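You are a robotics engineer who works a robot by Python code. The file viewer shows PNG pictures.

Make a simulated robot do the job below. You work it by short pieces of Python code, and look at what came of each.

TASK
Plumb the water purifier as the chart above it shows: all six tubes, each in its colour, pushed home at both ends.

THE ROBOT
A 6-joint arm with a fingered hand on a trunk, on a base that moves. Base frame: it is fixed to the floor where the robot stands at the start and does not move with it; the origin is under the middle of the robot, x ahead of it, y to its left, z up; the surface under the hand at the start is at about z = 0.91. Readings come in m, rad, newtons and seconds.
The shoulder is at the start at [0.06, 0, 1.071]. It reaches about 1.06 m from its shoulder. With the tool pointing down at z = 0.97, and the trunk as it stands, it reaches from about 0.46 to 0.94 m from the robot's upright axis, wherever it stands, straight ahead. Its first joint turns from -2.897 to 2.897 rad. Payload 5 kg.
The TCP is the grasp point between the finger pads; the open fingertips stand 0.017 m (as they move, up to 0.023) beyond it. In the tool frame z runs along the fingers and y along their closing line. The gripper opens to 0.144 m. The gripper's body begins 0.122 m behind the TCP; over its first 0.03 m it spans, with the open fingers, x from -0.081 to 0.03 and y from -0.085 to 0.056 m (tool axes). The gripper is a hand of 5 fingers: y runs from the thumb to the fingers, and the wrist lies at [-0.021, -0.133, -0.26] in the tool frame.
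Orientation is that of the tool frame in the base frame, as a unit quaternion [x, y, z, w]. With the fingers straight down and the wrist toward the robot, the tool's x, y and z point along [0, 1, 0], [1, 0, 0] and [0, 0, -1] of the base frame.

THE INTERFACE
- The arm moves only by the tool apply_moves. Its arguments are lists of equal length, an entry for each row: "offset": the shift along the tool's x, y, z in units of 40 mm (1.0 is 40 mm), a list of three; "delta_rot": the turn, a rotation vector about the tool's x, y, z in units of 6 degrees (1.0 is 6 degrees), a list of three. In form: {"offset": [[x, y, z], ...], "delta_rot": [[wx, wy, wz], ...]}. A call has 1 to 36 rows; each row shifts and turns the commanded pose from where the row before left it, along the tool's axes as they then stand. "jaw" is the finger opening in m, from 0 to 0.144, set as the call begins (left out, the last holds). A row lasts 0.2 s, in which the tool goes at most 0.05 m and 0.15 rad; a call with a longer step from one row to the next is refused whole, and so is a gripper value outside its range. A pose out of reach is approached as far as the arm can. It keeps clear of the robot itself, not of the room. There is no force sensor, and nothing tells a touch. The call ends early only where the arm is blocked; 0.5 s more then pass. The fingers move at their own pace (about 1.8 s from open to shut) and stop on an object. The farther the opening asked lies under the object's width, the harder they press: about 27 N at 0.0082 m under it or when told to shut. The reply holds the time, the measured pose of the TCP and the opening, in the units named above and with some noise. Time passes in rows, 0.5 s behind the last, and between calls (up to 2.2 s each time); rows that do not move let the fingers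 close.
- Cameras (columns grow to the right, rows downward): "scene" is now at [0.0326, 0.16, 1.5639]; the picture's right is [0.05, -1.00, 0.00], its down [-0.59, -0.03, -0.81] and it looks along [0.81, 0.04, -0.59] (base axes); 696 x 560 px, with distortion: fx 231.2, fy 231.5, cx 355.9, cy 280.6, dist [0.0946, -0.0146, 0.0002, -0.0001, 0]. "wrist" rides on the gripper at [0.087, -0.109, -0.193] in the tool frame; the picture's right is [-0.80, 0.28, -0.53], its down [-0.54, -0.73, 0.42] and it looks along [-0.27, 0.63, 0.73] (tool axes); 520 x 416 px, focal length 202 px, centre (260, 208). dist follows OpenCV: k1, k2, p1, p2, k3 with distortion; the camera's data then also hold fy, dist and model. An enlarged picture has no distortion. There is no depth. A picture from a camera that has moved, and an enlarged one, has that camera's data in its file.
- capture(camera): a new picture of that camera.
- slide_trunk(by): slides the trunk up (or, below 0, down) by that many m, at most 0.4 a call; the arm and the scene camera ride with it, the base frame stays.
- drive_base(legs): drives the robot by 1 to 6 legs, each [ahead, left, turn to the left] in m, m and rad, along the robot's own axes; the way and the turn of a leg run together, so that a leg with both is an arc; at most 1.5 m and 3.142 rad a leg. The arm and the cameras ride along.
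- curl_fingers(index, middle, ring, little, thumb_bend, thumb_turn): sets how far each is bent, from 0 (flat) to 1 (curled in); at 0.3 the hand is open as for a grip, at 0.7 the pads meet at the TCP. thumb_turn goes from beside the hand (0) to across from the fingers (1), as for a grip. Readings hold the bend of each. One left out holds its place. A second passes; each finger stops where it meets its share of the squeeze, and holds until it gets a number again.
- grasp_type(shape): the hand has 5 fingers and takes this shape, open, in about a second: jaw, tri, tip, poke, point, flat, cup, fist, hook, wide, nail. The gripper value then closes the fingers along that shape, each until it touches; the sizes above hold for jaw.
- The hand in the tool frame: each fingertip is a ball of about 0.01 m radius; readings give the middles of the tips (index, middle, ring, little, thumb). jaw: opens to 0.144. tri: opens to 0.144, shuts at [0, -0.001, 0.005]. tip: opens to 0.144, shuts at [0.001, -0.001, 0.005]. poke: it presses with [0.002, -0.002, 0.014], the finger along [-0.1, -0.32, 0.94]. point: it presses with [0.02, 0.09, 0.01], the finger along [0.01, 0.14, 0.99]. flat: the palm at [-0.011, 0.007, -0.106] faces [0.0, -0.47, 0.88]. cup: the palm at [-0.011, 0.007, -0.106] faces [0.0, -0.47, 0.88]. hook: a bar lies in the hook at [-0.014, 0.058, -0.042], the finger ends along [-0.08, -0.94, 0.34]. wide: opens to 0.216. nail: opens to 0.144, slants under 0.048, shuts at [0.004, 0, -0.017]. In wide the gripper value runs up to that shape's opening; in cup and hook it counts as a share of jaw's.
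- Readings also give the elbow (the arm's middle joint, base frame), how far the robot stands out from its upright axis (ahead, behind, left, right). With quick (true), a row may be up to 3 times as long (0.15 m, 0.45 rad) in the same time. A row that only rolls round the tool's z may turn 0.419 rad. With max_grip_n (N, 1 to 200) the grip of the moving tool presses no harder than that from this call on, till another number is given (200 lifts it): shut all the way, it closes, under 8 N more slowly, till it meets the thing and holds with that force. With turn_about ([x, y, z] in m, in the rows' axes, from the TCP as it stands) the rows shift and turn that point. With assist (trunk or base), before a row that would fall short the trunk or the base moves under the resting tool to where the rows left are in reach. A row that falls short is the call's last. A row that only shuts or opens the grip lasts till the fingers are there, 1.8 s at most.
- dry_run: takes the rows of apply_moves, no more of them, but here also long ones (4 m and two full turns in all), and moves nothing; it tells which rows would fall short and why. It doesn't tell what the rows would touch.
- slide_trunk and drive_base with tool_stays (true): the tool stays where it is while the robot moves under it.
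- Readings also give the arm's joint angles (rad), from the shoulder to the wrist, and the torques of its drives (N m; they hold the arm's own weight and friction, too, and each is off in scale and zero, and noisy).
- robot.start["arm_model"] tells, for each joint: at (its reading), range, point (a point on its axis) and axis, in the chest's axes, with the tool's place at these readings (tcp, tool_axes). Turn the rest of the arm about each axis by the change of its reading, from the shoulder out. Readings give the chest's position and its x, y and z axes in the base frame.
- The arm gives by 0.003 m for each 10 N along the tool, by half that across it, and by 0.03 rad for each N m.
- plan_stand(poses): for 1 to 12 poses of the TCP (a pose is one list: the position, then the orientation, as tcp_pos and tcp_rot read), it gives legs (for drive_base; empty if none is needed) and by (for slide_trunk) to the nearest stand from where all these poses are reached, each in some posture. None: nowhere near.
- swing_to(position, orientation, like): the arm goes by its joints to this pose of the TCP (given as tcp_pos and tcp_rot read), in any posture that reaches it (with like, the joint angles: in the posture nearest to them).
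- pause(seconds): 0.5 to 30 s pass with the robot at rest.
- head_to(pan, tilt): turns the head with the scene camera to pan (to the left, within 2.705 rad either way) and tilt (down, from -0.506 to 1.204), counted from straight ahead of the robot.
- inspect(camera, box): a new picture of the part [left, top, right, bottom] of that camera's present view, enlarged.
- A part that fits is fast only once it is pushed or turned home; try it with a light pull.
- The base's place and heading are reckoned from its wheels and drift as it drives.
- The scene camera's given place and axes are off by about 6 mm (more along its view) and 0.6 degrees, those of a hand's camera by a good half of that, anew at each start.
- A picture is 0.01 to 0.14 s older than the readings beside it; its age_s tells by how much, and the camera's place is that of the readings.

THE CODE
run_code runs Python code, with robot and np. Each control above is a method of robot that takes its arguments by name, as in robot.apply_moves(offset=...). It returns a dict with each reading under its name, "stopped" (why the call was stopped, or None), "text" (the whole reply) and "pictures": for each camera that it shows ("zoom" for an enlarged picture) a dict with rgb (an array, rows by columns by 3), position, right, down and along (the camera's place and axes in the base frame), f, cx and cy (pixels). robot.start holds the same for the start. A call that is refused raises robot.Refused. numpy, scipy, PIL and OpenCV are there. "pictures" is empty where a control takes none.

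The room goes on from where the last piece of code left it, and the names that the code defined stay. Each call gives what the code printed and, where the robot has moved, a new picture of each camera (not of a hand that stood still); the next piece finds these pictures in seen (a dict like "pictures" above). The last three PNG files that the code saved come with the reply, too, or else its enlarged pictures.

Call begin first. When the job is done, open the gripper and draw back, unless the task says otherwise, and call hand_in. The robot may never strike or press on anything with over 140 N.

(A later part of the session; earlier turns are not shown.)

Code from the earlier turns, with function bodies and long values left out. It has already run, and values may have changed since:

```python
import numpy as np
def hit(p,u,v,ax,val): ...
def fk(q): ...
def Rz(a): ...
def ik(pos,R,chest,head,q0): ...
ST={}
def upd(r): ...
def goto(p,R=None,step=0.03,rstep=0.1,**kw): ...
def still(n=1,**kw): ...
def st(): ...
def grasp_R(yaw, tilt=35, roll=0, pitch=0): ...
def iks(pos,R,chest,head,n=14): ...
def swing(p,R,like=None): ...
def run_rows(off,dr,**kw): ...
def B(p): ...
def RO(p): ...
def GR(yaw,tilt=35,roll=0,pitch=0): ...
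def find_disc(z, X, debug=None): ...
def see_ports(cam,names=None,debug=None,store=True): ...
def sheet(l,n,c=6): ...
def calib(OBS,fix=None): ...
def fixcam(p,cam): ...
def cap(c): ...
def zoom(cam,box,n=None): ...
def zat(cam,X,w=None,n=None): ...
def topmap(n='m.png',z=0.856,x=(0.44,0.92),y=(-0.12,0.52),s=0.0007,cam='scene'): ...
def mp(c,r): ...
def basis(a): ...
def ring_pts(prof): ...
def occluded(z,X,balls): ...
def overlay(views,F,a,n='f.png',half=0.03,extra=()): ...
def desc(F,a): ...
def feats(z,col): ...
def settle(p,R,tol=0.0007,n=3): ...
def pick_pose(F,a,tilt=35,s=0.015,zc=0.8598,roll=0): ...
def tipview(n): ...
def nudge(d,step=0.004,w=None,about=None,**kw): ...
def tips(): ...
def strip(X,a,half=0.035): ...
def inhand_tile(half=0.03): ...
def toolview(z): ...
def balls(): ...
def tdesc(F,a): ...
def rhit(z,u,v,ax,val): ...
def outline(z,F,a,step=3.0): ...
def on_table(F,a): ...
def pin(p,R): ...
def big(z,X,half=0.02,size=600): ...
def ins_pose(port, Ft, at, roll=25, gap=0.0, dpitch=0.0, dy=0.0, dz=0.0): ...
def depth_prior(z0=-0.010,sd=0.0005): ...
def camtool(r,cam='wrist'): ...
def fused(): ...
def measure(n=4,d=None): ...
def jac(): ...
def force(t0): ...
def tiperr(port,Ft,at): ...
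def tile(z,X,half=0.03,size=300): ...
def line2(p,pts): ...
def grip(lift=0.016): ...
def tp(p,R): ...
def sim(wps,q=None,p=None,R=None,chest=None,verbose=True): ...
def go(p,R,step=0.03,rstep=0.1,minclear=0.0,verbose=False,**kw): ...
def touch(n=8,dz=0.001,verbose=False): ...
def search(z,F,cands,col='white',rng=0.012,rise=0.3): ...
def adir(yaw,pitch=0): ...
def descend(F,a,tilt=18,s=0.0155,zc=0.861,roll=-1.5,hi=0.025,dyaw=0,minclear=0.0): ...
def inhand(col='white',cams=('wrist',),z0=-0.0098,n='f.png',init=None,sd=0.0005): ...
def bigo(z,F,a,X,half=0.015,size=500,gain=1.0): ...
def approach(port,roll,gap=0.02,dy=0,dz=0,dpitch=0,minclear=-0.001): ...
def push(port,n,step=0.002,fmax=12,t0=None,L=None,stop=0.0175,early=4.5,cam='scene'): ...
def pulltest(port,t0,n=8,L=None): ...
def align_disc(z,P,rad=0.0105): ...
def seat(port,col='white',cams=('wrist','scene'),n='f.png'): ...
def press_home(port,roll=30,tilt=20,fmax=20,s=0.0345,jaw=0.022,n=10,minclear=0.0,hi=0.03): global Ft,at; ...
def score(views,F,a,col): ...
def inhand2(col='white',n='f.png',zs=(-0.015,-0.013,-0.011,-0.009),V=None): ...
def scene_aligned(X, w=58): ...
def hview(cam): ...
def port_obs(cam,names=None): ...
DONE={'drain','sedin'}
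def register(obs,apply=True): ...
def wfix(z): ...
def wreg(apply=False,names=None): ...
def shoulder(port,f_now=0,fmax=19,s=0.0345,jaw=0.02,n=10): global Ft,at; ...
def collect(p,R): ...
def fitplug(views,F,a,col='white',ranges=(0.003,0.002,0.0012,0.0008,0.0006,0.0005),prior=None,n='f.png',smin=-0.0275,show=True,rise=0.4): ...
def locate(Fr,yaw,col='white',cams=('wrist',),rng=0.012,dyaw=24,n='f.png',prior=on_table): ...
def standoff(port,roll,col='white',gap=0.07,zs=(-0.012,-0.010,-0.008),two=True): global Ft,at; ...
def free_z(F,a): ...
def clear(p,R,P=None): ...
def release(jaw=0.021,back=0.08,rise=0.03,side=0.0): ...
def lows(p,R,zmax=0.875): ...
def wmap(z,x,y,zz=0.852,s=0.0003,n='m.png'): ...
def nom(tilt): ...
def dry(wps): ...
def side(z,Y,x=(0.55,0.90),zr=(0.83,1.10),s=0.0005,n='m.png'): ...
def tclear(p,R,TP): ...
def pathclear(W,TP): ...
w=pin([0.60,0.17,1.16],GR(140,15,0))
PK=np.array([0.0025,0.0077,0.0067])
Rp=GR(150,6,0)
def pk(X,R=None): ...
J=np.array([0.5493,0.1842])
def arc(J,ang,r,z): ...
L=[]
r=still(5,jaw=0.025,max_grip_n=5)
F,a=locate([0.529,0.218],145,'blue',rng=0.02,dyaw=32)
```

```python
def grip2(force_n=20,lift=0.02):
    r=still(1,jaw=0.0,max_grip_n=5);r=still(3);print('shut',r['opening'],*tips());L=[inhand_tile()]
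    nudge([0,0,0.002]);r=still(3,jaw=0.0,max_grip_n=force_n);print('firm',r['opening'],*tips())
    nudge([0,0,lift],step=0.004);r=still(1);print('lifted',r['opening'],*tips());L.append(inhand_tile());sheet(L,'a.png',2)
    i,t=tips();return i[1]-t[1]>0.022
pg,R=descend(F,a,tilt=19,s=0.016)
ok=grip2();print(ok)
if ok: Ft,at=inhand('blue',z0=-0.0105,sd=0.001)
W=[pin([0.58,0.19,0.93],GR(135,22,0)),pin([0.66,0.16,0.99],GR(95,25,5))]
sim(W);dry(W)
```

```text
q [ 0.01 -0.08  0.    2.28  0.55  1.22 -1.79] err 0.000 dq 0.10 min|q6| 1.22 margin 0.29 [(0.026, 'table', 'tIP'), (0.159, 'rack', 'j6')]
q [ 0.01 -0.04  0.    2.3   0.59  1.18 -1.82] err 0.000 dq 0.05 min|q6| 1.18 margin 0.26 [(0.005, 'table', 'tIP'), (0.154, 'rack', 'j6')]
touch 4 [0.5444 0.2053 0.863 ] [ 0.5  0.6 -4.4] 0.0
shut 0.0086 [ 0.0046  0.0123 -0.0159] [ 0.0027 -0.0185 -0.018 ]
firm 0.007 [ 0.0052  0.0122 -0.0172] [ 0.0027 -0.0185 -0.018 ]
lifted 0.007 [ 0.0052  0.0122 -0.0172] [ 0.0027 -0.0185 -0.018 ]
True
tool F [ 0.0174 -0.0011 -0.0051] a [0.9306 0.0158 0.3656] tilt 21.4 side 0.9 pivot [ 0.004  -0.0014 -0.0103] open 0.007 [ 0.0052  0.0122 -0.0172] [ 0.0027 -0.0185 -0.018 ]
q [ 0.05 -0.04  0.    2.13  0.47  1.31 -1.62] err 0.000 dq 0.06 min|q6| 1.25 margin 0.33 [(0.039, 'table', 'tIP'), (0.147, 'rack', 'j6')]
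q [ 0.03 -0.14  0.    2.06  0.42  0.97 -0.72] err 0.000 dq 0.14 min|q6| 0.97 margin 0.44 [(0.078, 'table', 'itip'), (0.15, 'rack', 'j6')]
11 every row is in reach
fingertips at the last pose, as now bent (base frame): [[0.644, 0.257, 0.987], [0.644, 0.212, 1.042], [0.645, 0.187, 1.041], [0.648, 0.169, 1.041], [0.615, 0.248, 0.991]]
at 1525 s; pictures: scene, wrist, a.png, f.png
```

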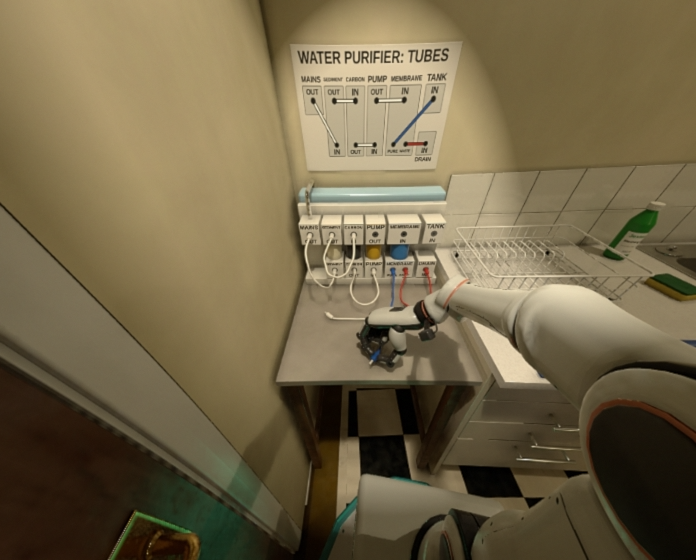

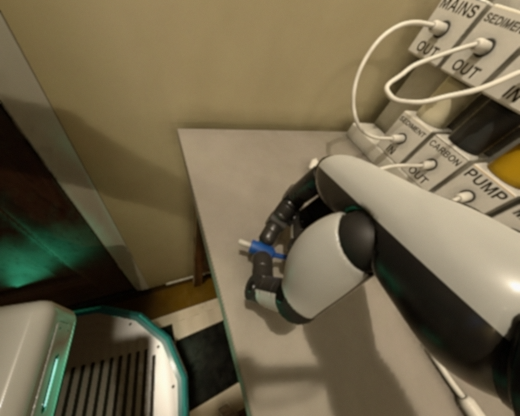

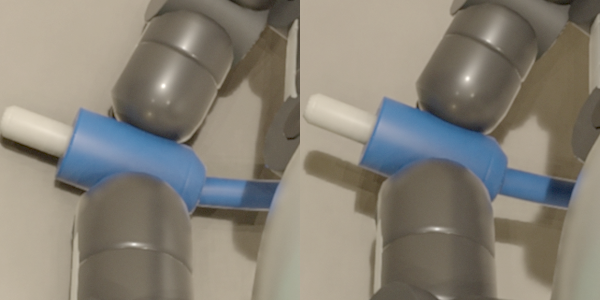

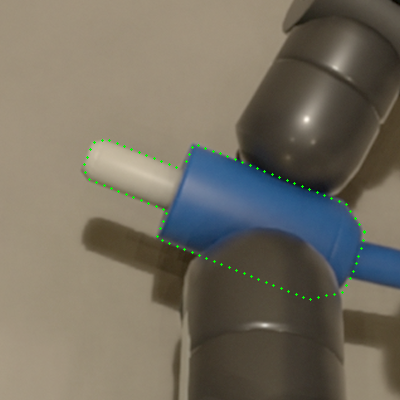

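```python
W=W+[pin([0.69,0.11,1.06],GR(50,28,22))]
for w in W: go(*w,step=0.012,rstep=0.06,verbose=True);print(ST['r']['opening'],*tips())
upd(robot.slide_trunk(by=0.168,tool_stays=True));upd(robot.head_to(pan=0.13,tilt=0.8));st()
W=[pin([0.73,0.05,1.08],GR(15,26,32)),pin([0.775,0.0,1.08],GR(0,22,38))]
dry(W)
for w in W: go(*w,step=0.012,rstep=0.06,verbose=True);print(ST['r']['opening'],*tips())
measure(2);Ft,at=inhand2('blue',zs=(-0.012,-0.010,-0.008))
z=zat('scene',B([0.78,0.06,1.0]),60,'b.png')
```

```text
q [ 0.05 -0.04  0.    2.13  0.47  1.31 -1.62] err 0.000 dq 0.06 min|q6| 1.25 margin 0.33 [(0.039, 'table', 'tIP'), (0.147, 'rack', 'j6')]
0.007 [ 0.0052  0.0122 -0.0172] [ 0.0027 -0.0185 -0.018 ]
q [ 0.03 -0.14  0.    2.06  0.42  0.97 -0.72] err 0.000 dq 0.14 min|q6| 0.97 margin 0.44 [(0.077, 'table', 'itip'), (0.148, 'rack', 'j6')]
0.0057 [ 0.0053  0.0109 -0.0164] [ 0.0021 -0.0162 -0.018 ]
q [-0.   -0.15  0.    1.86 -0.11  1.14  0.42] err 0.000 dq 0.13 min|q6| 0.97 margin 0.52 [(0.122, 'rack', 'lMCP'), (0.138, 'table', 'itip')]
0.0049 [ 0.0053  0.0109 -0.0164] [ 0.0021 -0.0162 -0.018 ]
p [0.6655 0.2138 1.0435] quat [0.854, 0.425, 0.119, -0.274] open 0.005 q [-0.009 -0.04   0.     2.171  0.14   0.642  0.422] chest [0.1016 0.1142 1.1274] hd 0.001
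10 every row is in reach
fingertips at the last pose, as now bent (base frame): [[0.77, 0.101, 1.071], [0.733, 0.071, 1.124], [0.707, 0.071, 1.126], [0.689, 0.068, 1.127], [0.766, 0.122, 1.09]]
q [ 0.02  0.04  0.    2.01 -0.18  0.83  1.16] err 0.000 dq 0.12 min|q6| 0.66 margin 0.41 [(0.102, 'rack', 'lMCP'), (0.142, 'blocks', 'iDIP')]
0.0054 [ 0.0053  0.0109 -0.0164] [ 0.0033 -0.0167 -0.0182]
q [ 0.1   0.2   0.    1.8  -0.19  0.99  1.26] err 0.000 dq 0.07 min|q6| 0.88 margin 0.63 [(0.071, 'rack', 'iMCP'), (0.105, 'blocks', 'itip')]
0.005 [ 0.0053  0.0109 -0.0164] [ 0.0033 -0.0167 -0.0182]
scene shift px [[-0.1, 0.9], [-0.3, 0.8]]
[2.26 1.34] tool F [ 0.0173 -0.0007 -0.0025] a [0.9168 0.0423 0.397 ] tilt 23.4 side 2.4 pivot [ 0.004  -0.0013 -0.0083]
[2.28 1.31] tool F [ 0.0174 -0.0009 -0.0029] a [0.9259 0.0279 0.3768] tilt 22.1 side 1.6 pivot [ 0.004  -0.0013 -0.0083]
[2.25 1.34] tool F [ 0.0173 -0.0008 -0.0027] a [0.916  0.0435 0.3989] tilt 23.5 side 2.5 pivot [ 0.004  -0.0014 -0.0085]
open 0.0052 [ 0.0053  0.011  -0.0153] [ 0.0033 -0.0167 -0.0182]
at 1544 s; pictures: scene, wrist, f.png, b.png
```

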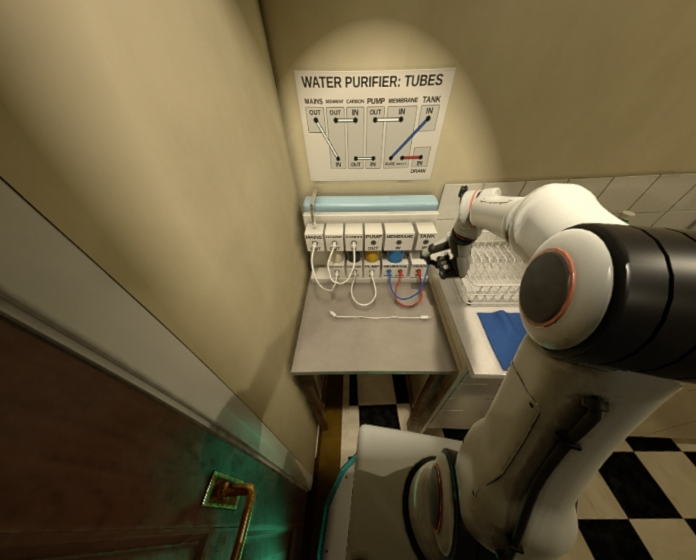

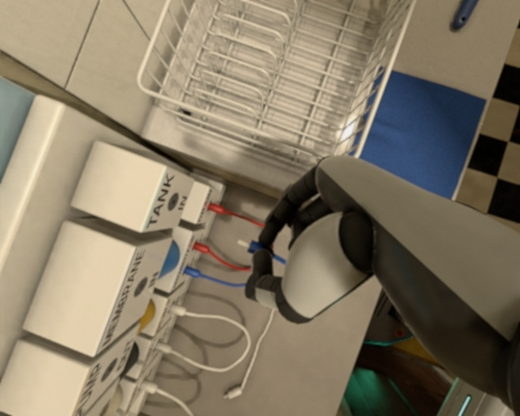

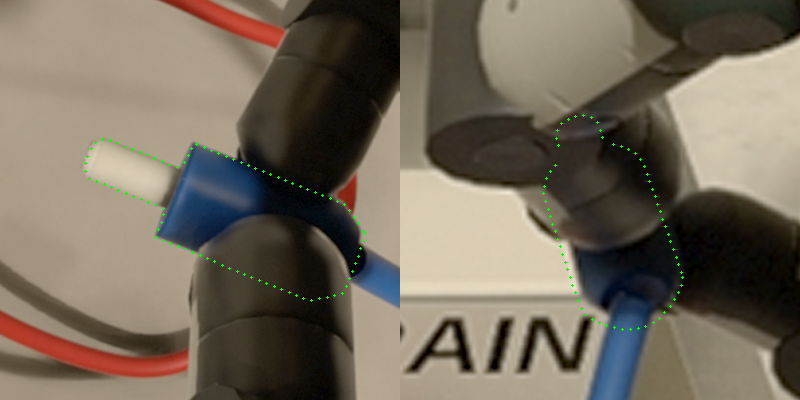

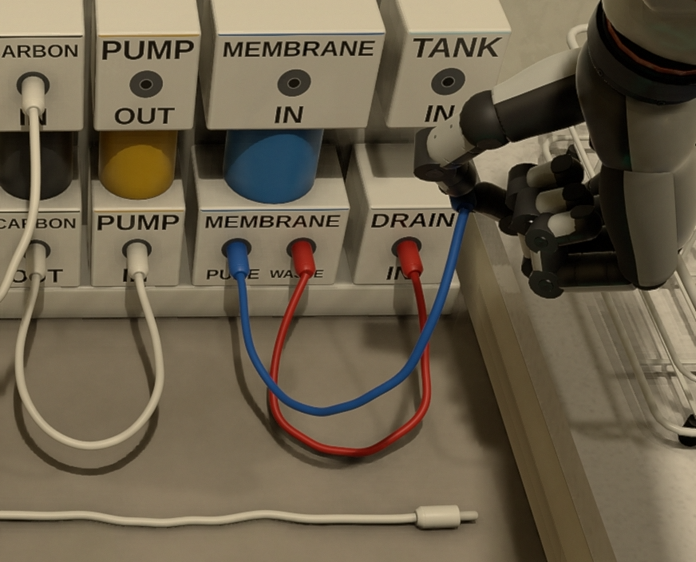

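```python
Ft,at=inhand('blue',z0=-0.0097,sd=0.0004)
standoff('tank',12,'blue',gap=0.055)
```

```text
tool F [ 0.0178 -0.0015 -0.004 ] a [0.9264 0.0281 0.3755] tilt 22.1 side 1.6 pivot [ 0.004  -0.0019 -0.0096] open 0.0052 [ 0.0053  0.011  -0.0153] [ 0.0033 -0.0167 -0.0182]
q [-0.1   0.28  0.    1.72 -0.85  0.99  1.73] err 0.000 dq 0.14 min|q6| 0.95 margin 0.78 [(0.061, 'blocks', 'itip'), (0.072, 'rack', 'iPIP')]
scene shift px [[-0.2, 0.8], [-0.1, 0.7], [-0.2, 0.7]]
tool F [ 0.0182 -0.0014 -0.0037] a [0.9188 0.0351 0.3931] tilt 23.2 side 2.0 pivot [ 0.004  -0.0019 -0.0098] open 0.0052 [ 0.0053  0.011  -0.0153] [ 0.0033 -0.0167 -0.0182]
[2.66 1.71] tool F [ 0.0187 -0.0023 -0.0053] a [ 0.9507 -0.0136  0.3098] tilt 18.0 side -0.8 pivot [ 0.004  -0.002  -0.0101]
[2.66 1.7 ] tool F [ 0.0187 -0.0022 -0.0053] a [ 0.9509 -0.0145  0.3091] tilt 18.0 side -0.8 pivot [ 0.004  -0.002  -0.0101]
[2.66 1.7 ] tool F [ 0.0187 -0.0022 -0.0053] a [ 0.9507 -0.0141  0.3098] tilt 18.0 side -0.8 pivot [ 0.004  -0.002  -0.0101]
open 0.0052 [ 0.0053  0.011  -0.0153] [ 0.0033 -0.0167 -0.0182]
(array([-0.0415, -0.    ,  0.0018]), array([1.516 , 4.2123])) wrist only (array([-0.0413, -0.0009, -0.0014]), array([-0.1425, -1.3708]))
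q [-0.11  0.48  0.    1.41 -0.85  1.21  1.58] err 0.000 dq 0.16 min|q6| 1.10 margin 0.99 [(0.006, 'blocks', 'itip'), (0.075, 'rack', 'iPIP')]
at 1551 s; pictures: scene, wrist, g.png, f.png, a.png
```

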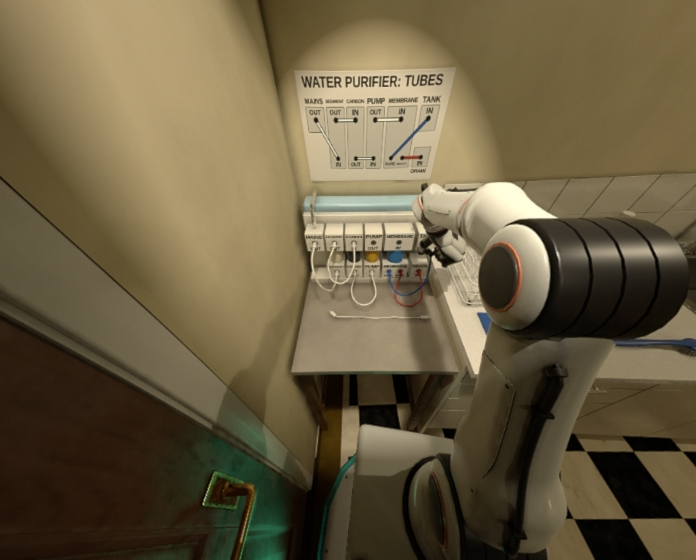

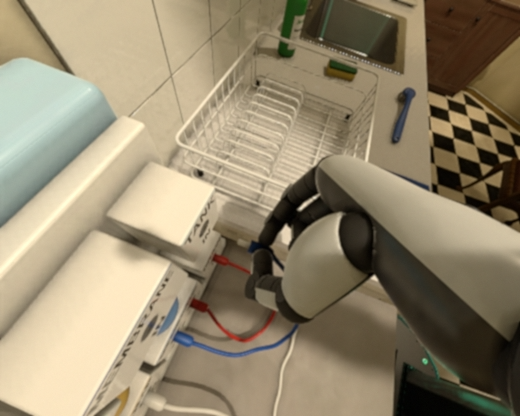

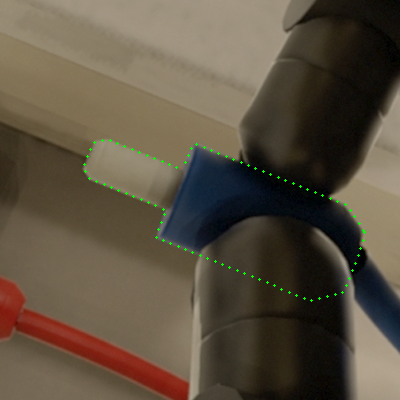

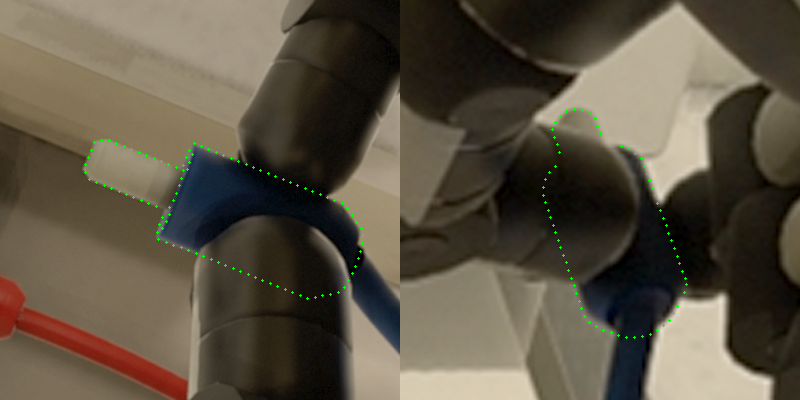

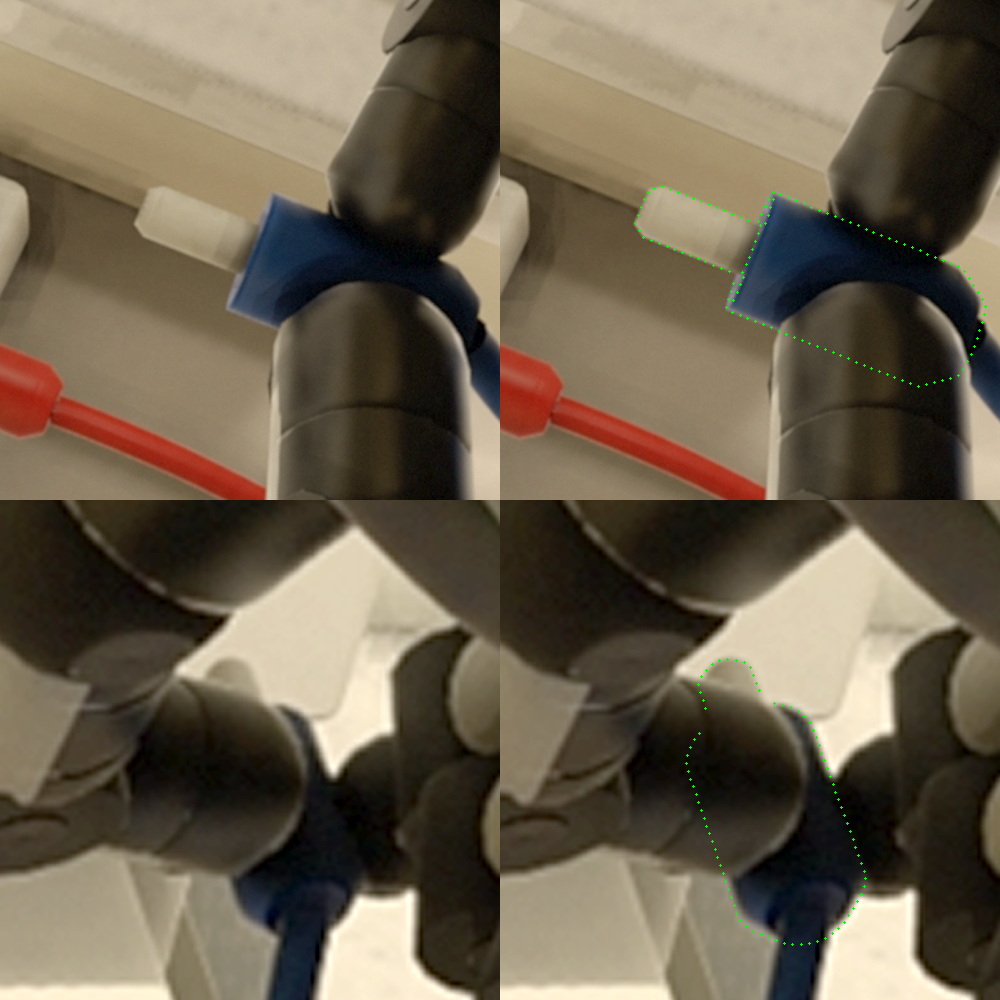

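```python
t0=approach('tank',14,dpitch=-1)
L=[];e,f=push('tank',11,t0=t0,fmax=13,stop=0.0145,L=L);sheet(L,'a.png',5)
```

```text
before [-6.  -0.  -0.5] [0.2 0.9]
0 tip mm [-1.3  0.8  0.6] F [-0.1  0.1  0.2] 0.006 [ 0.0055  0.0111 -0.0162] [ 0.0043 -0.0158 -0.0176]
1 tip mm [0.3 0.7 1. ] F [-0.3 -0.3  0.1] 0.006 [ 0.0055  0.0111 -0.0162] [ 0.0043 -0.0158 -0.0176]
2 tip mm [2.2 1.3 0.7] F [ 0.5 -0.   1.2] 0.0059 [ 0.0055  0.0111 -0.0162] [ 0.0026 -0.0159 -0.0184]
3 tip mm [4.1 0.3 0.4] F [ 3.3 -0.6  0.9] 0.0037 [ 0.0064  0.01   -0.0144] [ 0.0026 -0.0159 -0.0184]
4 tip mm [5.9 0.3 0.8] F [1.4 0.4 3. ] 0.0031 [ 0.0058  0.0117 -0.015 ] [ 0.0027 -0.0149 -0.0176]
5 tip mm [6.3 0.  0.6] F [ 4.9 -1.1  2.2] 0.0031 [ 0.0061  0.0109 -0.0145] [ 0.0027 -0.0149 -0.0176]
6 tip mm [7.8 0.7 1.2] F [ 7.2 -0.6  2.2] 0.0031 [ 0.0061  0.0109 -0.0145] [ 0.0027 -0.0149 -0.0176]
7 tip mm [9.  0.2 1.1] F [ 9.1 -0.5  2.2] 0.0031 [ 0.0061  0.0109 -0.0145] [ 0.0027 -0.0149 -0.0176]
8 tip mm [ 9.1  0.8 -0.4] F [10.8 -0.5  2.2] 0.0032 [ 0.0061  0.0109 -0.0145] [ 0.0027 -0.0149 -0.0176]
9 tip mm [13.9  1.1  1.3] F [7.3 0.1 4. ] 0.0033 [ 0.0061  0.0109 -0.0145] [ 0.0029 -0.0162 -0.0182]
10 tip mm [14.1  0.4  0.6] F [11.  -0.1  2.1] 0.0033 [ 0.0061  0.0109 -0.0145] [ 0.0036 -0.0149 -0.0182]
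at 1568 s; pictures: scene, wrist, a.png
```

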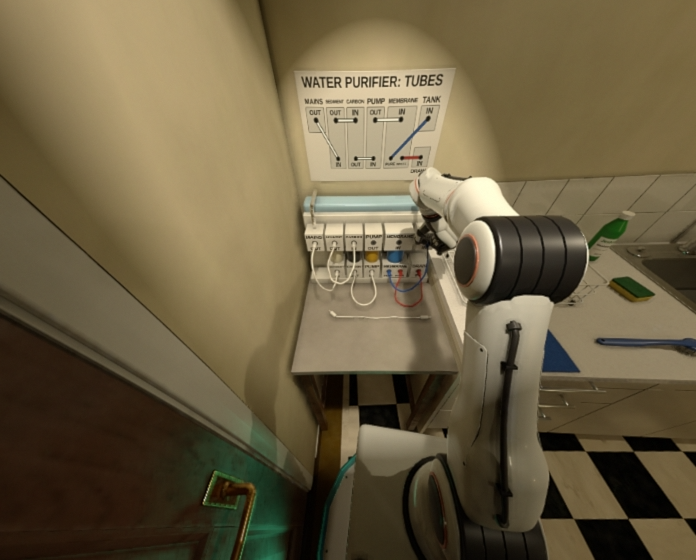

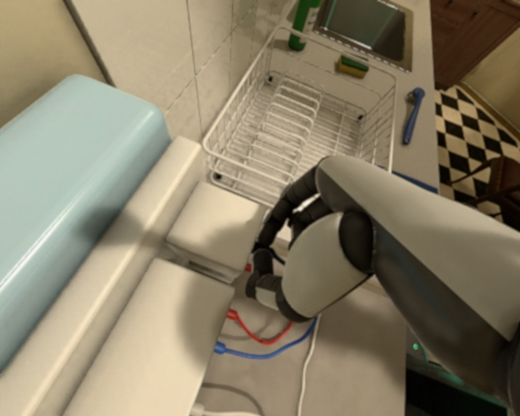

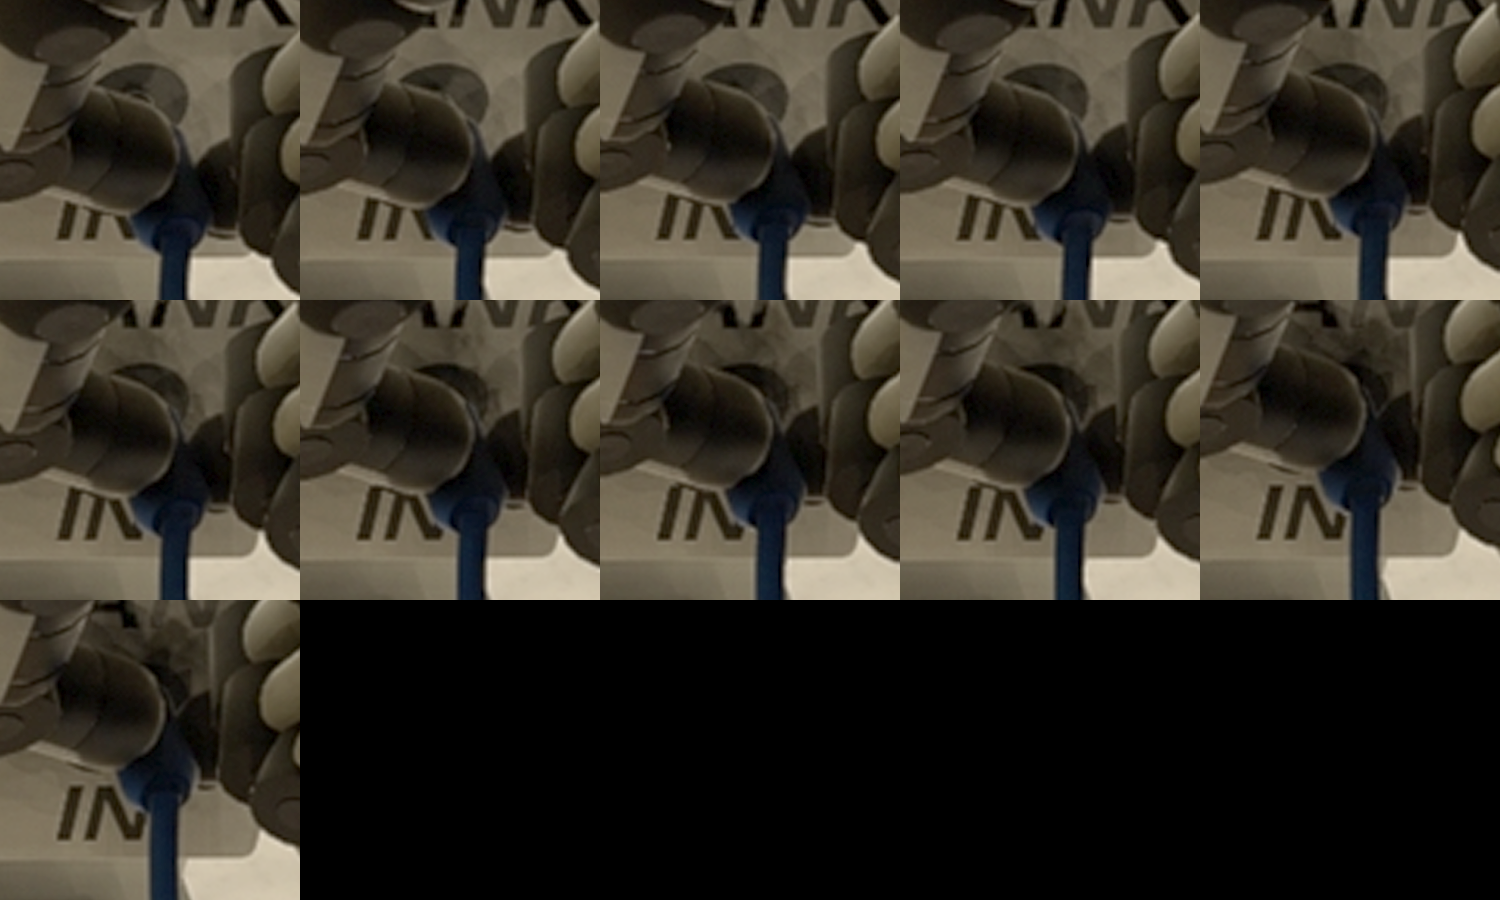

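```python
shoulder('tank',f[0],jaw=0.019)
release(jaw=0.021,back=0.05,rise=0.04)
go(*pin([0.75,-0.05,1.15],GR(20,30,35)),verbose=True);measure(2)
print(seat('tank','blue'))
DONE.add('tank')
go(*pin([0.66,0.02,1.16],GR(70,35,15)),verbose=True);topmap()
```

```text
open 0.0196 [ 0.0037  0.0199 -0.0163] [ 0.0035 -0.0223 -0.0181]
shut 0.0 [ 0.0046  0.007  -0.0152] [ 0.0038 -0.014  -0.0178] [ 1.7 -0.3  0.3]
0 tip mm [11.4  1.  -0.4] F [4.2 0.1 0.5] 0.0 [ 0.0046  0.007  -0.0152] [ 0.0029 -0.0128 -0.0177]
1 tip mm [11.9 -0.2 -1.2] F [7.4 0.1 2.1] 0.0 [ 0.0046  0.007  -0.0152] [ 0.0029 -0.0128 -0.0177]
2 tip mm [12.7 -0.2 -0.7] F [ 7.9 -0.1  1.5] 0.0 [ 0.0052  0.0091 -0.0146] [ 0.0023 -0.0129 -0.0183]
3 tip mm [13.7 -0.9 -0.3] F [10.6 -0.3  0.9] 0.0 [ 0.0052  0.0091 -0.0146] [ 0.0013 -0.0133 -0.0177]
4 tip mm [14.1 -1.2 -0.2] F [12.2 -0.5  0.9] 0.0 [ 0.0052  0.0091 -0.0146] [ 0.0013 -0.0133 -0.0177]
5 tip mm [15.6 -1.1  0.5] F [14.9  0.8  1. ] 0.0 [ 0.0052  0.0091 -0.0146] [-0.0005 -0.0133 -0.0182]
6 tip mm [16.  -1.5 -0.4] F [16.8  1.   0.9] 0.0 [ 0.0052  0.0091 -0.0146] [-0.0019 -0.0131 -0.0181]
7 tip mm [16.4 -1.1  0.9] F [18.7  1.1  1.6] 0.0 [ 0.0052  0.0091 -0.0146] [-0.0019 -0.0131 -0.0181]
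8 tip mm [17.  -1.5  0.9] F [20.5  1.1  1.6] 0.0 [ 0.0052  0.0091 -0.0146] [-0.0031 -0.0138 -0.0178]
unloaded [ 6.8  1.9 -0.6]
released 0.0211 [ 0.0019  0.0209 -0.016 ] [ 0.004  -0.0218 -0.0179]
q [ 0.27  0.12  0.    1.76 -0.02  1.07  0.71] err 0.000 dq 0.19 min|q6| 1.04 margin 0.80 [(0.09, 'rack', 'lPIP'), (0.1, 'blocks', 'iDIP')]
tank gap mm {'wrist': np.float64(0.6), 'scene': np.float64(1.2)}
[np.float64(0.6), np.float64(1.2)]
q [ 0.36 -0.09  0.    2.03  0.4   1.09 -0.52] err 0.000 dq 0.13 min|q6| 1.01 margin 0.54 [(0.09, 'rack', 'lPIP'), (0.123, 'tank', 'iDIP')]
at 1597 s; pictures: scene, wrist, f.png, m.png
```

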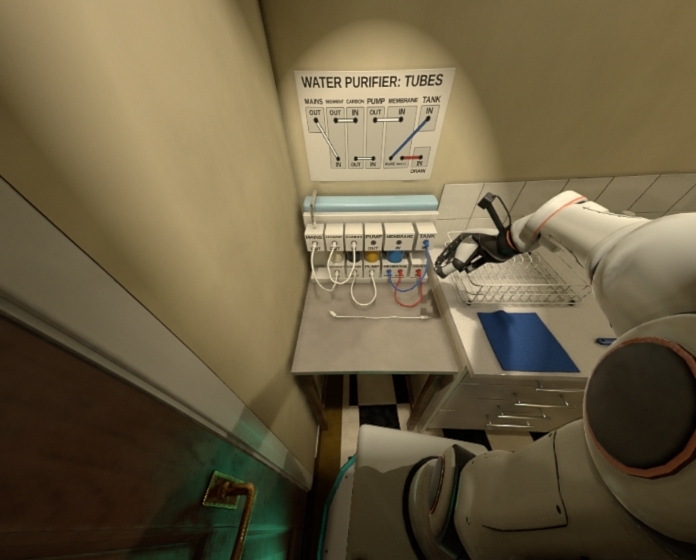

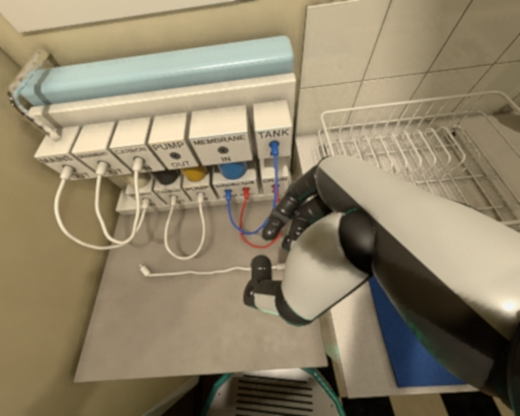

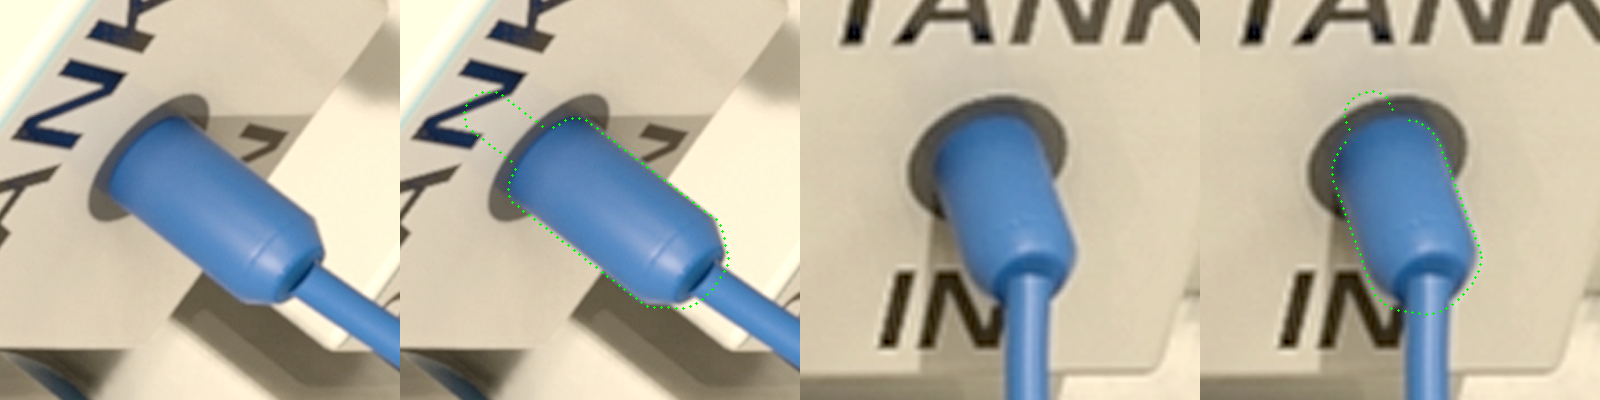

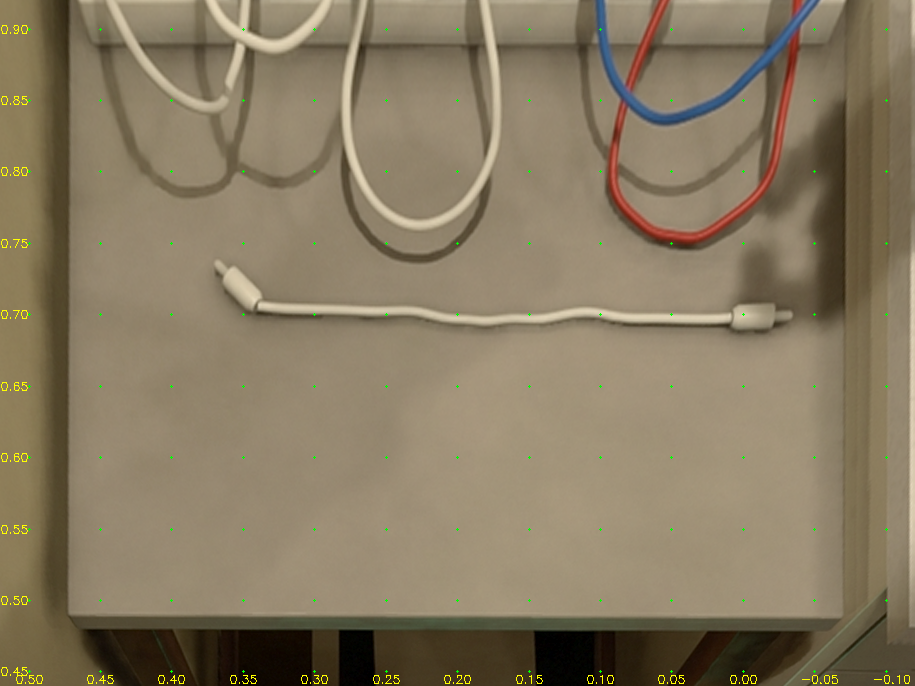

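```python
for cz in (0.96,1.128):
    ch=ST['chest'].copy();ch[2]=cz;print(cz)
    for yaw in (45,52,60):
        for tilt in (18,):
            w=pin([0.715,0.350,0.862],GR(yaw,tilt,-1.5));q,e,P=ik(*w,ch,ST['head'],np.array([-0.8,0.3,0,2.0,-1.2,0.9,2.0]));print('  ',yaw,tilt,q.round(2),'e %.3f'%e,clear(*w,P)[:3],RO(P[5]).round(3))
print(lows(*pin([0.715,0.350,0.862],GR(52,18,-1.5)),0.96))
```

```text
0.96
   45 18 [-0.8   0.23  0.    1.99 -1.21  0.92  1.97] e 0.000 [(0.002, 'table', 'tIP'), (0.012, 'wall', 'cam'), (0.108, 'sedin', 'iPIP')] [0.548 0.378 1.082]
   52 18 [-0.77  0.19  0.    2.03 -1.2   0.79  1.91] e 0.000 [(0.002, 'table', 'tIP'), (0.021, 'wall', 'cam'), (0.103, 'sedin', 'iPIP')] [0.546 0.357 1.082]
   60 18 [-0.72  0.16  0.    2.07 -1.17  0.64  1.83] e 0.000 [(0.002, 'table', 'tIP'), (0.032, 'wall', 'cam'), (0.098, 'sedin', 'iPIP')] [0.546 0.333 1.082]
1.128
   45 18 [-0.8   0.55  0.    2.03 -1.56  0.74  2.54] e 0.000 [(0.002, 'table', 'tIP'), (0.012, 'wall', 'cam'), (0.108, 'sedin', 'iPIP')] [0.548 0.378 1.082]
   52 18 [-0.77  0.53  0.    2.08 -1.68  0.65  2.59] e 0.000 [(0.002, 'table', 'tIP'), (0.021, 'wall', 'cam'), (0.103, 'sedin', 'iPIP')] [0.546 0.357 1.082]
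   60 18 [-0.72  0.5   0.    2.12 -1.85  0.54  2.66] e 0.000 [(0.002, 'table', 'tIP'), (0.032, 'wall', 'cam'), (0.098, 'sedin', 'iPIP')] [0.546 0.333 1.082]
[('itip', [0.728, 0.342, 0.862], 0.8519), ('iDIP', [0.746, 0.326, 0.867], 0.8563), ('iPIP', [0.752, 0.315, 0.891], 0.879), ('iMCP', [0.74, 0.305, 0.944], 0.9292), ('ttip', [0.702, 0.359, 0.862], 0.8514), ('tIP', [0.679, 0.372, 0.865], 0.8506), ('tMCP', [0.663, 0.367, 0.905], 0.8892), ('tbase', [0.67, 0.351, 0.95], 0.923), ('mPIP', [0.729, 0.302, 0.89], 0.8783), ('mDIP', [0.705, 0.323, 0.888], 0.8772), ('rPIP', [0.713, 0.282, 0.891], 0.8785), ('rDIP', [0.689, 0.303, 0.89], 0.8793), ('lPIP', [0.692, 0.263, 0.894], 0.8818), ('lDIP', [0.672, 0.286, 0.893], 0.8819), ('lMCP', [0.687, 0.249, 0.929], 0.9154), ('palm', [0.678, 0.304, 0.967], 0.925), ('palm2', [0.623, 0.333, 0.999], 0.9537)]
at 1597 s; pictures: none, as the robot has not moved
```

```python
go(*pin([0.64,0.28,1.17],GR(60,25,5)),verbose=True)
upd(robot.slide_trunk(by=-0.16));upd(robot.head_to(pan=0.13,tilt=0.68))
still(1,jaw=0.025)
W=[pin([0.675,0.315,0.94],GR(52,20,0)),pin([0.702,0.335,0.90],GR(51,19,-1.5))];dry(W)
for w in W: go(*w,step=0.02,verbose=True)
F,a=locate([0.726,0.361],45,'white')
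```

```text
q [-0.57 -0.31  0.    2.18 -0.6   0.77  1.16] err 0.000 dq 0.24 min|q6| 0.69 margin 0.34 [(0.136, 'rack', 'lPIP'), (0.136, 'wall', 'cam')]
5 every row is in reach
fingertips at the last pose, as now bent (base frame): [[0.669, 0.42, 0.899], [0.627, 0.408, 0.942], [0.61, 0.389, 0.945], [0.599, 0.374, 0.949], [0.627, 0.443, 0.9]]
q [-0.73 -0.05  0.    2.13 -1.05  0.84  1.7 ] err 0.000 dq 0.22 min|q6| 0.76 margin 0.39 [(0.064, 'wall', 'cam'), (0.081, 'table', 'tIP')]
q [-0.76  0.1   0.    2.07 -1.16  0.82  1.86] err 0.000 dq 0.08 min|q6| 0.82 margin 0.47 [(0.037, 'wall', 'cam'), (0.04, 'table', 'tIP')]
F [0.7258 0.3608 0.8565] yaw 44.8 pitch -0.2 score 2.44
at 1608 s; pictures: scene, wrist, f.png
```

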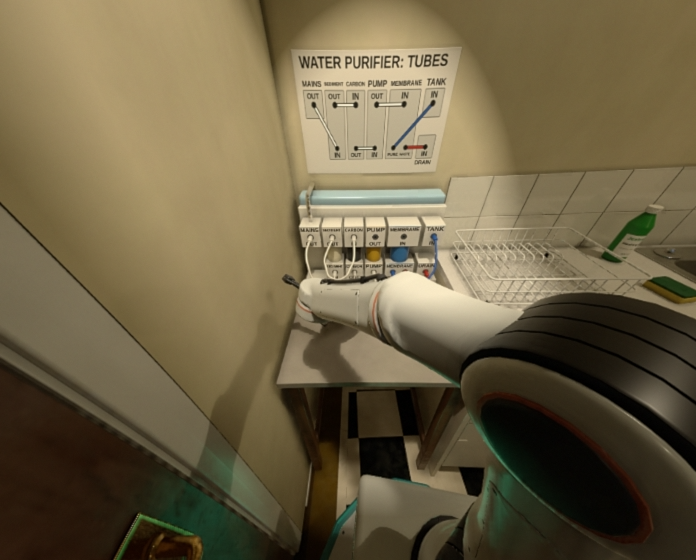

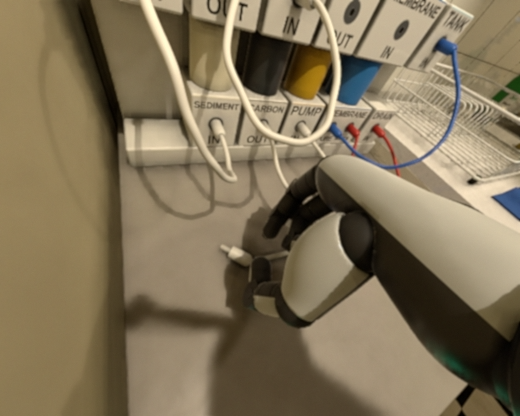

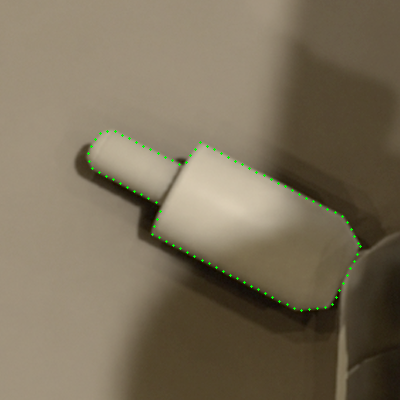

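```python
pg,R=descend(F,a,tilt=20,dyaw=4,s=0.0155)
ok=grip2();print(ok)
if ok: Ft,at=inhand('white',z0=-0.0105,sd=0.001)
W=[pin([0.69,0.33,0.95],GR(62,30,0)),pin([0.68,0.26,1.06],GR(80,46,3))]
sim(W);dry(W)
```

```text
q [-0.78  0.17  0.    2.02 -1.2   0.84  1.95] err 0.000 dq 0.09 min|q6| 0.84 margin 0.54 [(0.022, 'wall', 'cam'), (0.025, 'table', 'tIP')]
q [-0.78  0.2   0.    2.04 -1.24  0.8   2.02] err 0.000 dq 0.08 min|q6| 0.80 margin 0.53 [(0.004, 'table', 'tIP'), (0.022, 'wall', 'cam')]
touch 2 [0.7138 0.3497 0.8619] [ 1.5 -0.  -2.9] 0.0
shut 0.0083 [ 0.0036  0.0136 -0.0159] [ 0.0031 -0.0177 -0.0172]
firm 0.0077 [ 0.0059  0.0123 -0.0161] [ 0.0035 -0.0162 -0.0175]
lifted 0.0066 [ 0.0045  0.0121 -0.0159] [ 0.0028 -0.0175 -0.0184]
True
tool F [ 0.0164 -0.0012 -0.0063] a [ 0.9419 -0.0169  0.3356] tilt 19.6 side -1.0 pivot [ 0.004  -0.001  -0.0107] open 0.0066 [ 0.0045  0.0121 -0.0159] [ 0.0028 -0.0175 -0.0184]
q [-0.63 -0.1   0.    2.21 -0.94  0.44  1.72] err 0.000 dq 0.15 min|q6| 0.44 margin 0.36 [(0.045, 'wall', 'cam'), (0.046, 'table', 'tIP')]
q [-0.15 -0.25  0.    2.17  0.78  0.7  -0.34] err 0.000 dq 0.57 min|q6| 0.32 margin 0.33 [(0.112, 'table', 'tIP'), (0.121, 'carbin', 'iPIP')]
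8 every row is in reach
fingertips at the last pose, as now bent (base frame): [[0.649, 0.355, 1.06], [0.632, 0.295, 1.095], [0.628, 0.271, 1.085], [0.627, 0.255, 1.078], [0.62, 0.353, 1.062]]
at 1620 s; pictures: scene, wrist, a.png, f.png
```

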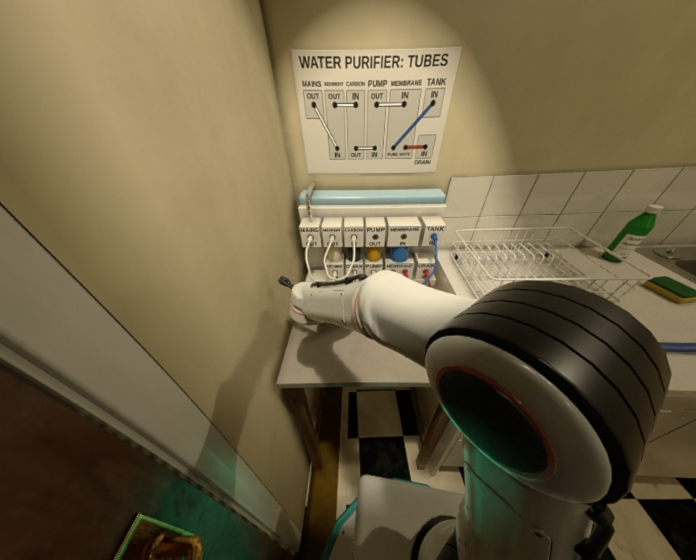

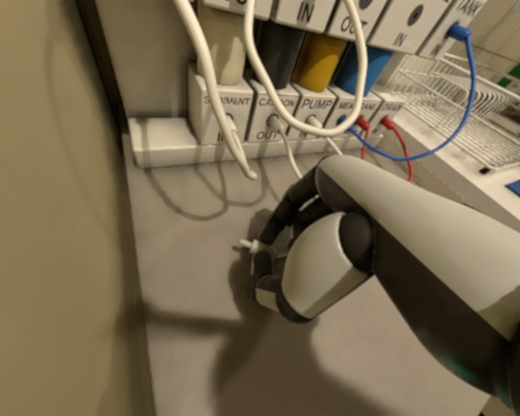

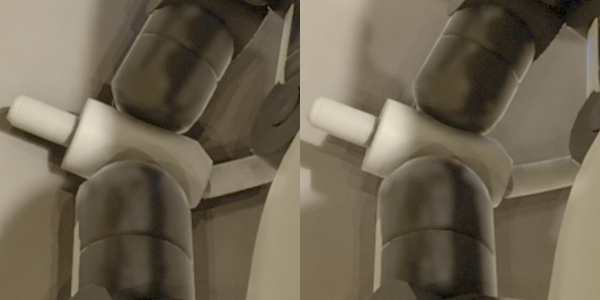

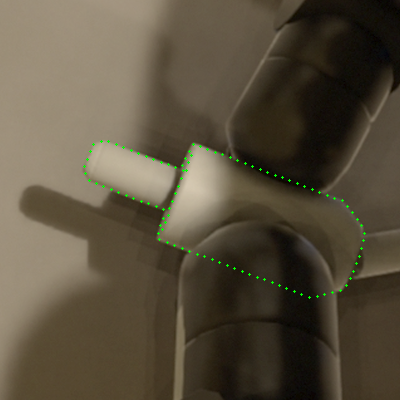

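```python
W=[pin([0.69,0.32,0.96],GR(52,30,0)),pin([0.68,0.23,1.08],GR(48,48,10))]
ok,_=sim(W);dry(W)
for w in W: go(*w,step=0.012,rstep=0.05);print(ST['r']['opening'],*tips())
upd(robot.slide_trunk(by=0.162));upd(robot.head_to(pan=0.13,tilt=0.8));st()
W=[pin([0.66,0.15,1.255],GR(20,52,24)),pin([0.635,0.105,1.25],GR(0,48,30))];dry(W)
for w in W: go(*w,step=0.012,rstep=0.05,verbose=True);print(ST['r']['opening'],*tips())
still(4);Ft,at=inhand('white',init=(Ft,at))
z=zat('scene',B([0.65,0.12,0.95]),100,'b.png')
```

```text
q [-0.69 -0.11  0.    2.19 -1.09  0.65  1.91] err 0.000 dq 0.09 min|q6| 0.65 margin 0.38 [(0.043, 'wall', 'cam'), (0.049, 'table', 'tIP')]
q [-0.35 -0.41  0.    2.23 -0.26  0.51  1.27] err 0.000 dq 0.21 min|q6| 0.51 margin 0.33 [(0.118, 'wall', 'cam'), (0.125, 'table', 'itip')]
8 every row is in reach
fingertips at the last pose, as now bent (base frame): [[0.651, 0.318, 1.078], [0.609, 0.273, 1.113], [0.592, 0.256, 1.102], [0.581, 0.243, 1.095], [0.626, 0.331, 1.083]]
0.0065 [ 0.0045  0.0121 -0.0159] [ 0.0028 -0.0175 -0.0184]
0.0065 [ 0.0045  0.0121 -0.0159] [ 0.0028 -0.0175 -0.0184]
p [0.6452 0.3317 1.2278] quat [0.819, 0.393, 0.324, -0.263] open 0.0066 q [-0.349 -0.415  0.     2.231 -0.258  0.504  1.274] chest [0.1013 0.1139 1.128 ] hd 0.001
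10 every row is in reach
fingertips at the last pose, as now bent (base frame): [[0.619, 0.183, 1.245], [0.559, 0.172, 1.281], [0.535, 0.177, 1.273], [0.518, 0.178, 1.266], [0.614, 0.207, 1.259]]
q [-0.34 -0.51  0.    2.25 -0.61  0.79  1.92] err 0.000 dq 0.15 min|q6| 0.54 margin 0.31 [(0.217, 'blocks', 'iDIP'), (0.228, 'carbin', 'iDIP')]
0.0057 [ 0.0045  0.0121 -0.0159] [ 0.0032 -0.0163 -0.0184]
q [-0.36 -0.52  0.    2.22 -0.78  1.06  2.19] err 0.000 dq 0.09 min|q6| 0.86 margin 0.32 [(0.252, 'blocks', 'iDIP'), (0.266, 'rack', 'iPIP')]
0.0066 [ 0.0045  0.0121 -0.0159] [ 0.0032 -0.0163 -0.0184]
tool F [ 0.0156 -0.0004 -0.004 ] a [0.8925 0.0343 0.4498] tilt 26.7 side 2.0 pivot [ 0.004  -0.0008 -0.0098] open 0.0065 [ 0.0045  0.0121 -0.0159] [ 0.0032 -0.0163 -0.0184]
at 1637 s; pictures: scene, wrist, f.png, b.png
```

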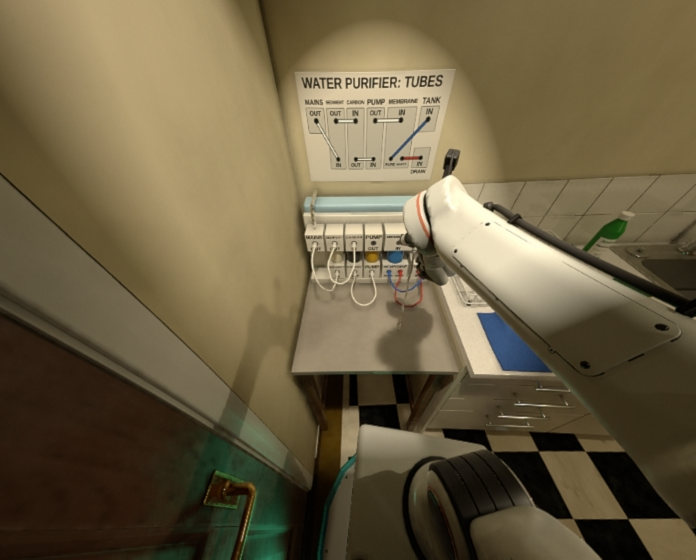

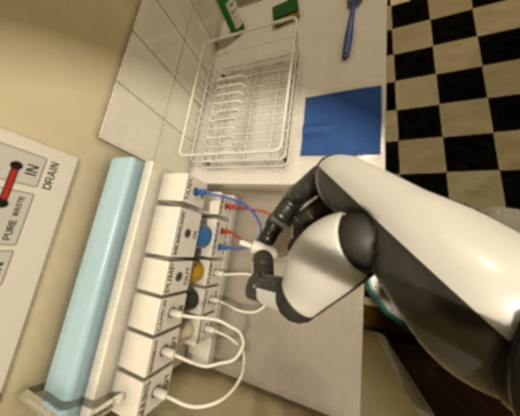

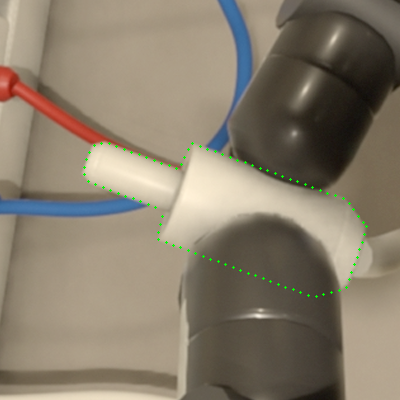

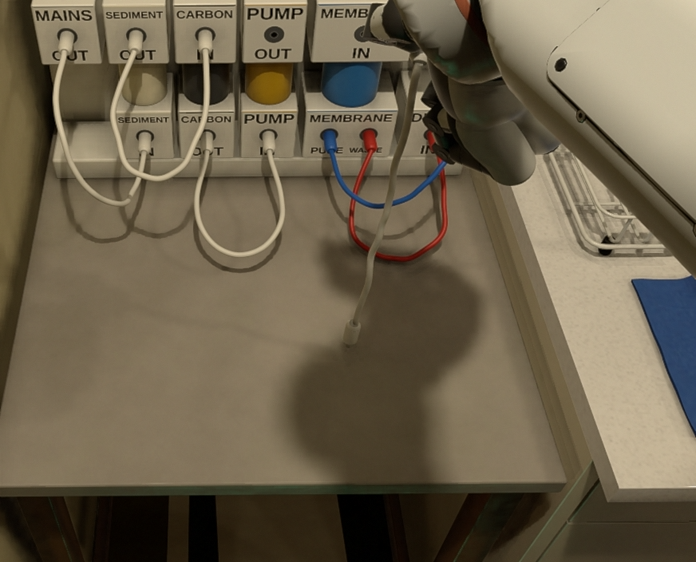

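```python
print(RO(hit(z,348,345,2,0.86)),RO(hit(z,348,345,2,0.88)))
W=[pin([0.635,0.105,1.262],GR(0,46,30)),pin([0.595,0.11,1.262],GR(0,37,26))];sim(W);dry(W)
```

```text
[0.6359 0.1168 0.86  ] [0.6232 0.1206 0.88  ]
q [-0.34 -0.51  0.    2.17 -0.75  1.11  2.09] err 0.000 dq 0.09 min|q6| 1.11 margin 0.39 [(0.275, 'rack', 'iPIP'), (0.28, 'blocks', 'iDIP')]
q [-0.37 -0.55  0.    2.14 -0.79  1.33  1.87] err 0.000 dq 0.11 min|q6| 1.22 margin 0.41 [(0.274, 'wall', 'j6'), (0.281, 'rack', 'iPIP')]
3 every row is in reach
fingertips at the last pose, as now bent (base frame): [[0.577, 0.182, 1.256], [0.524, 0.169, 1.302], [0.499, 0.171, 1.298], [0.481, 0.171, 1.294], [0.571, 0.206, 1.269]]
at 1639 s; pictures: scene, wrist
```

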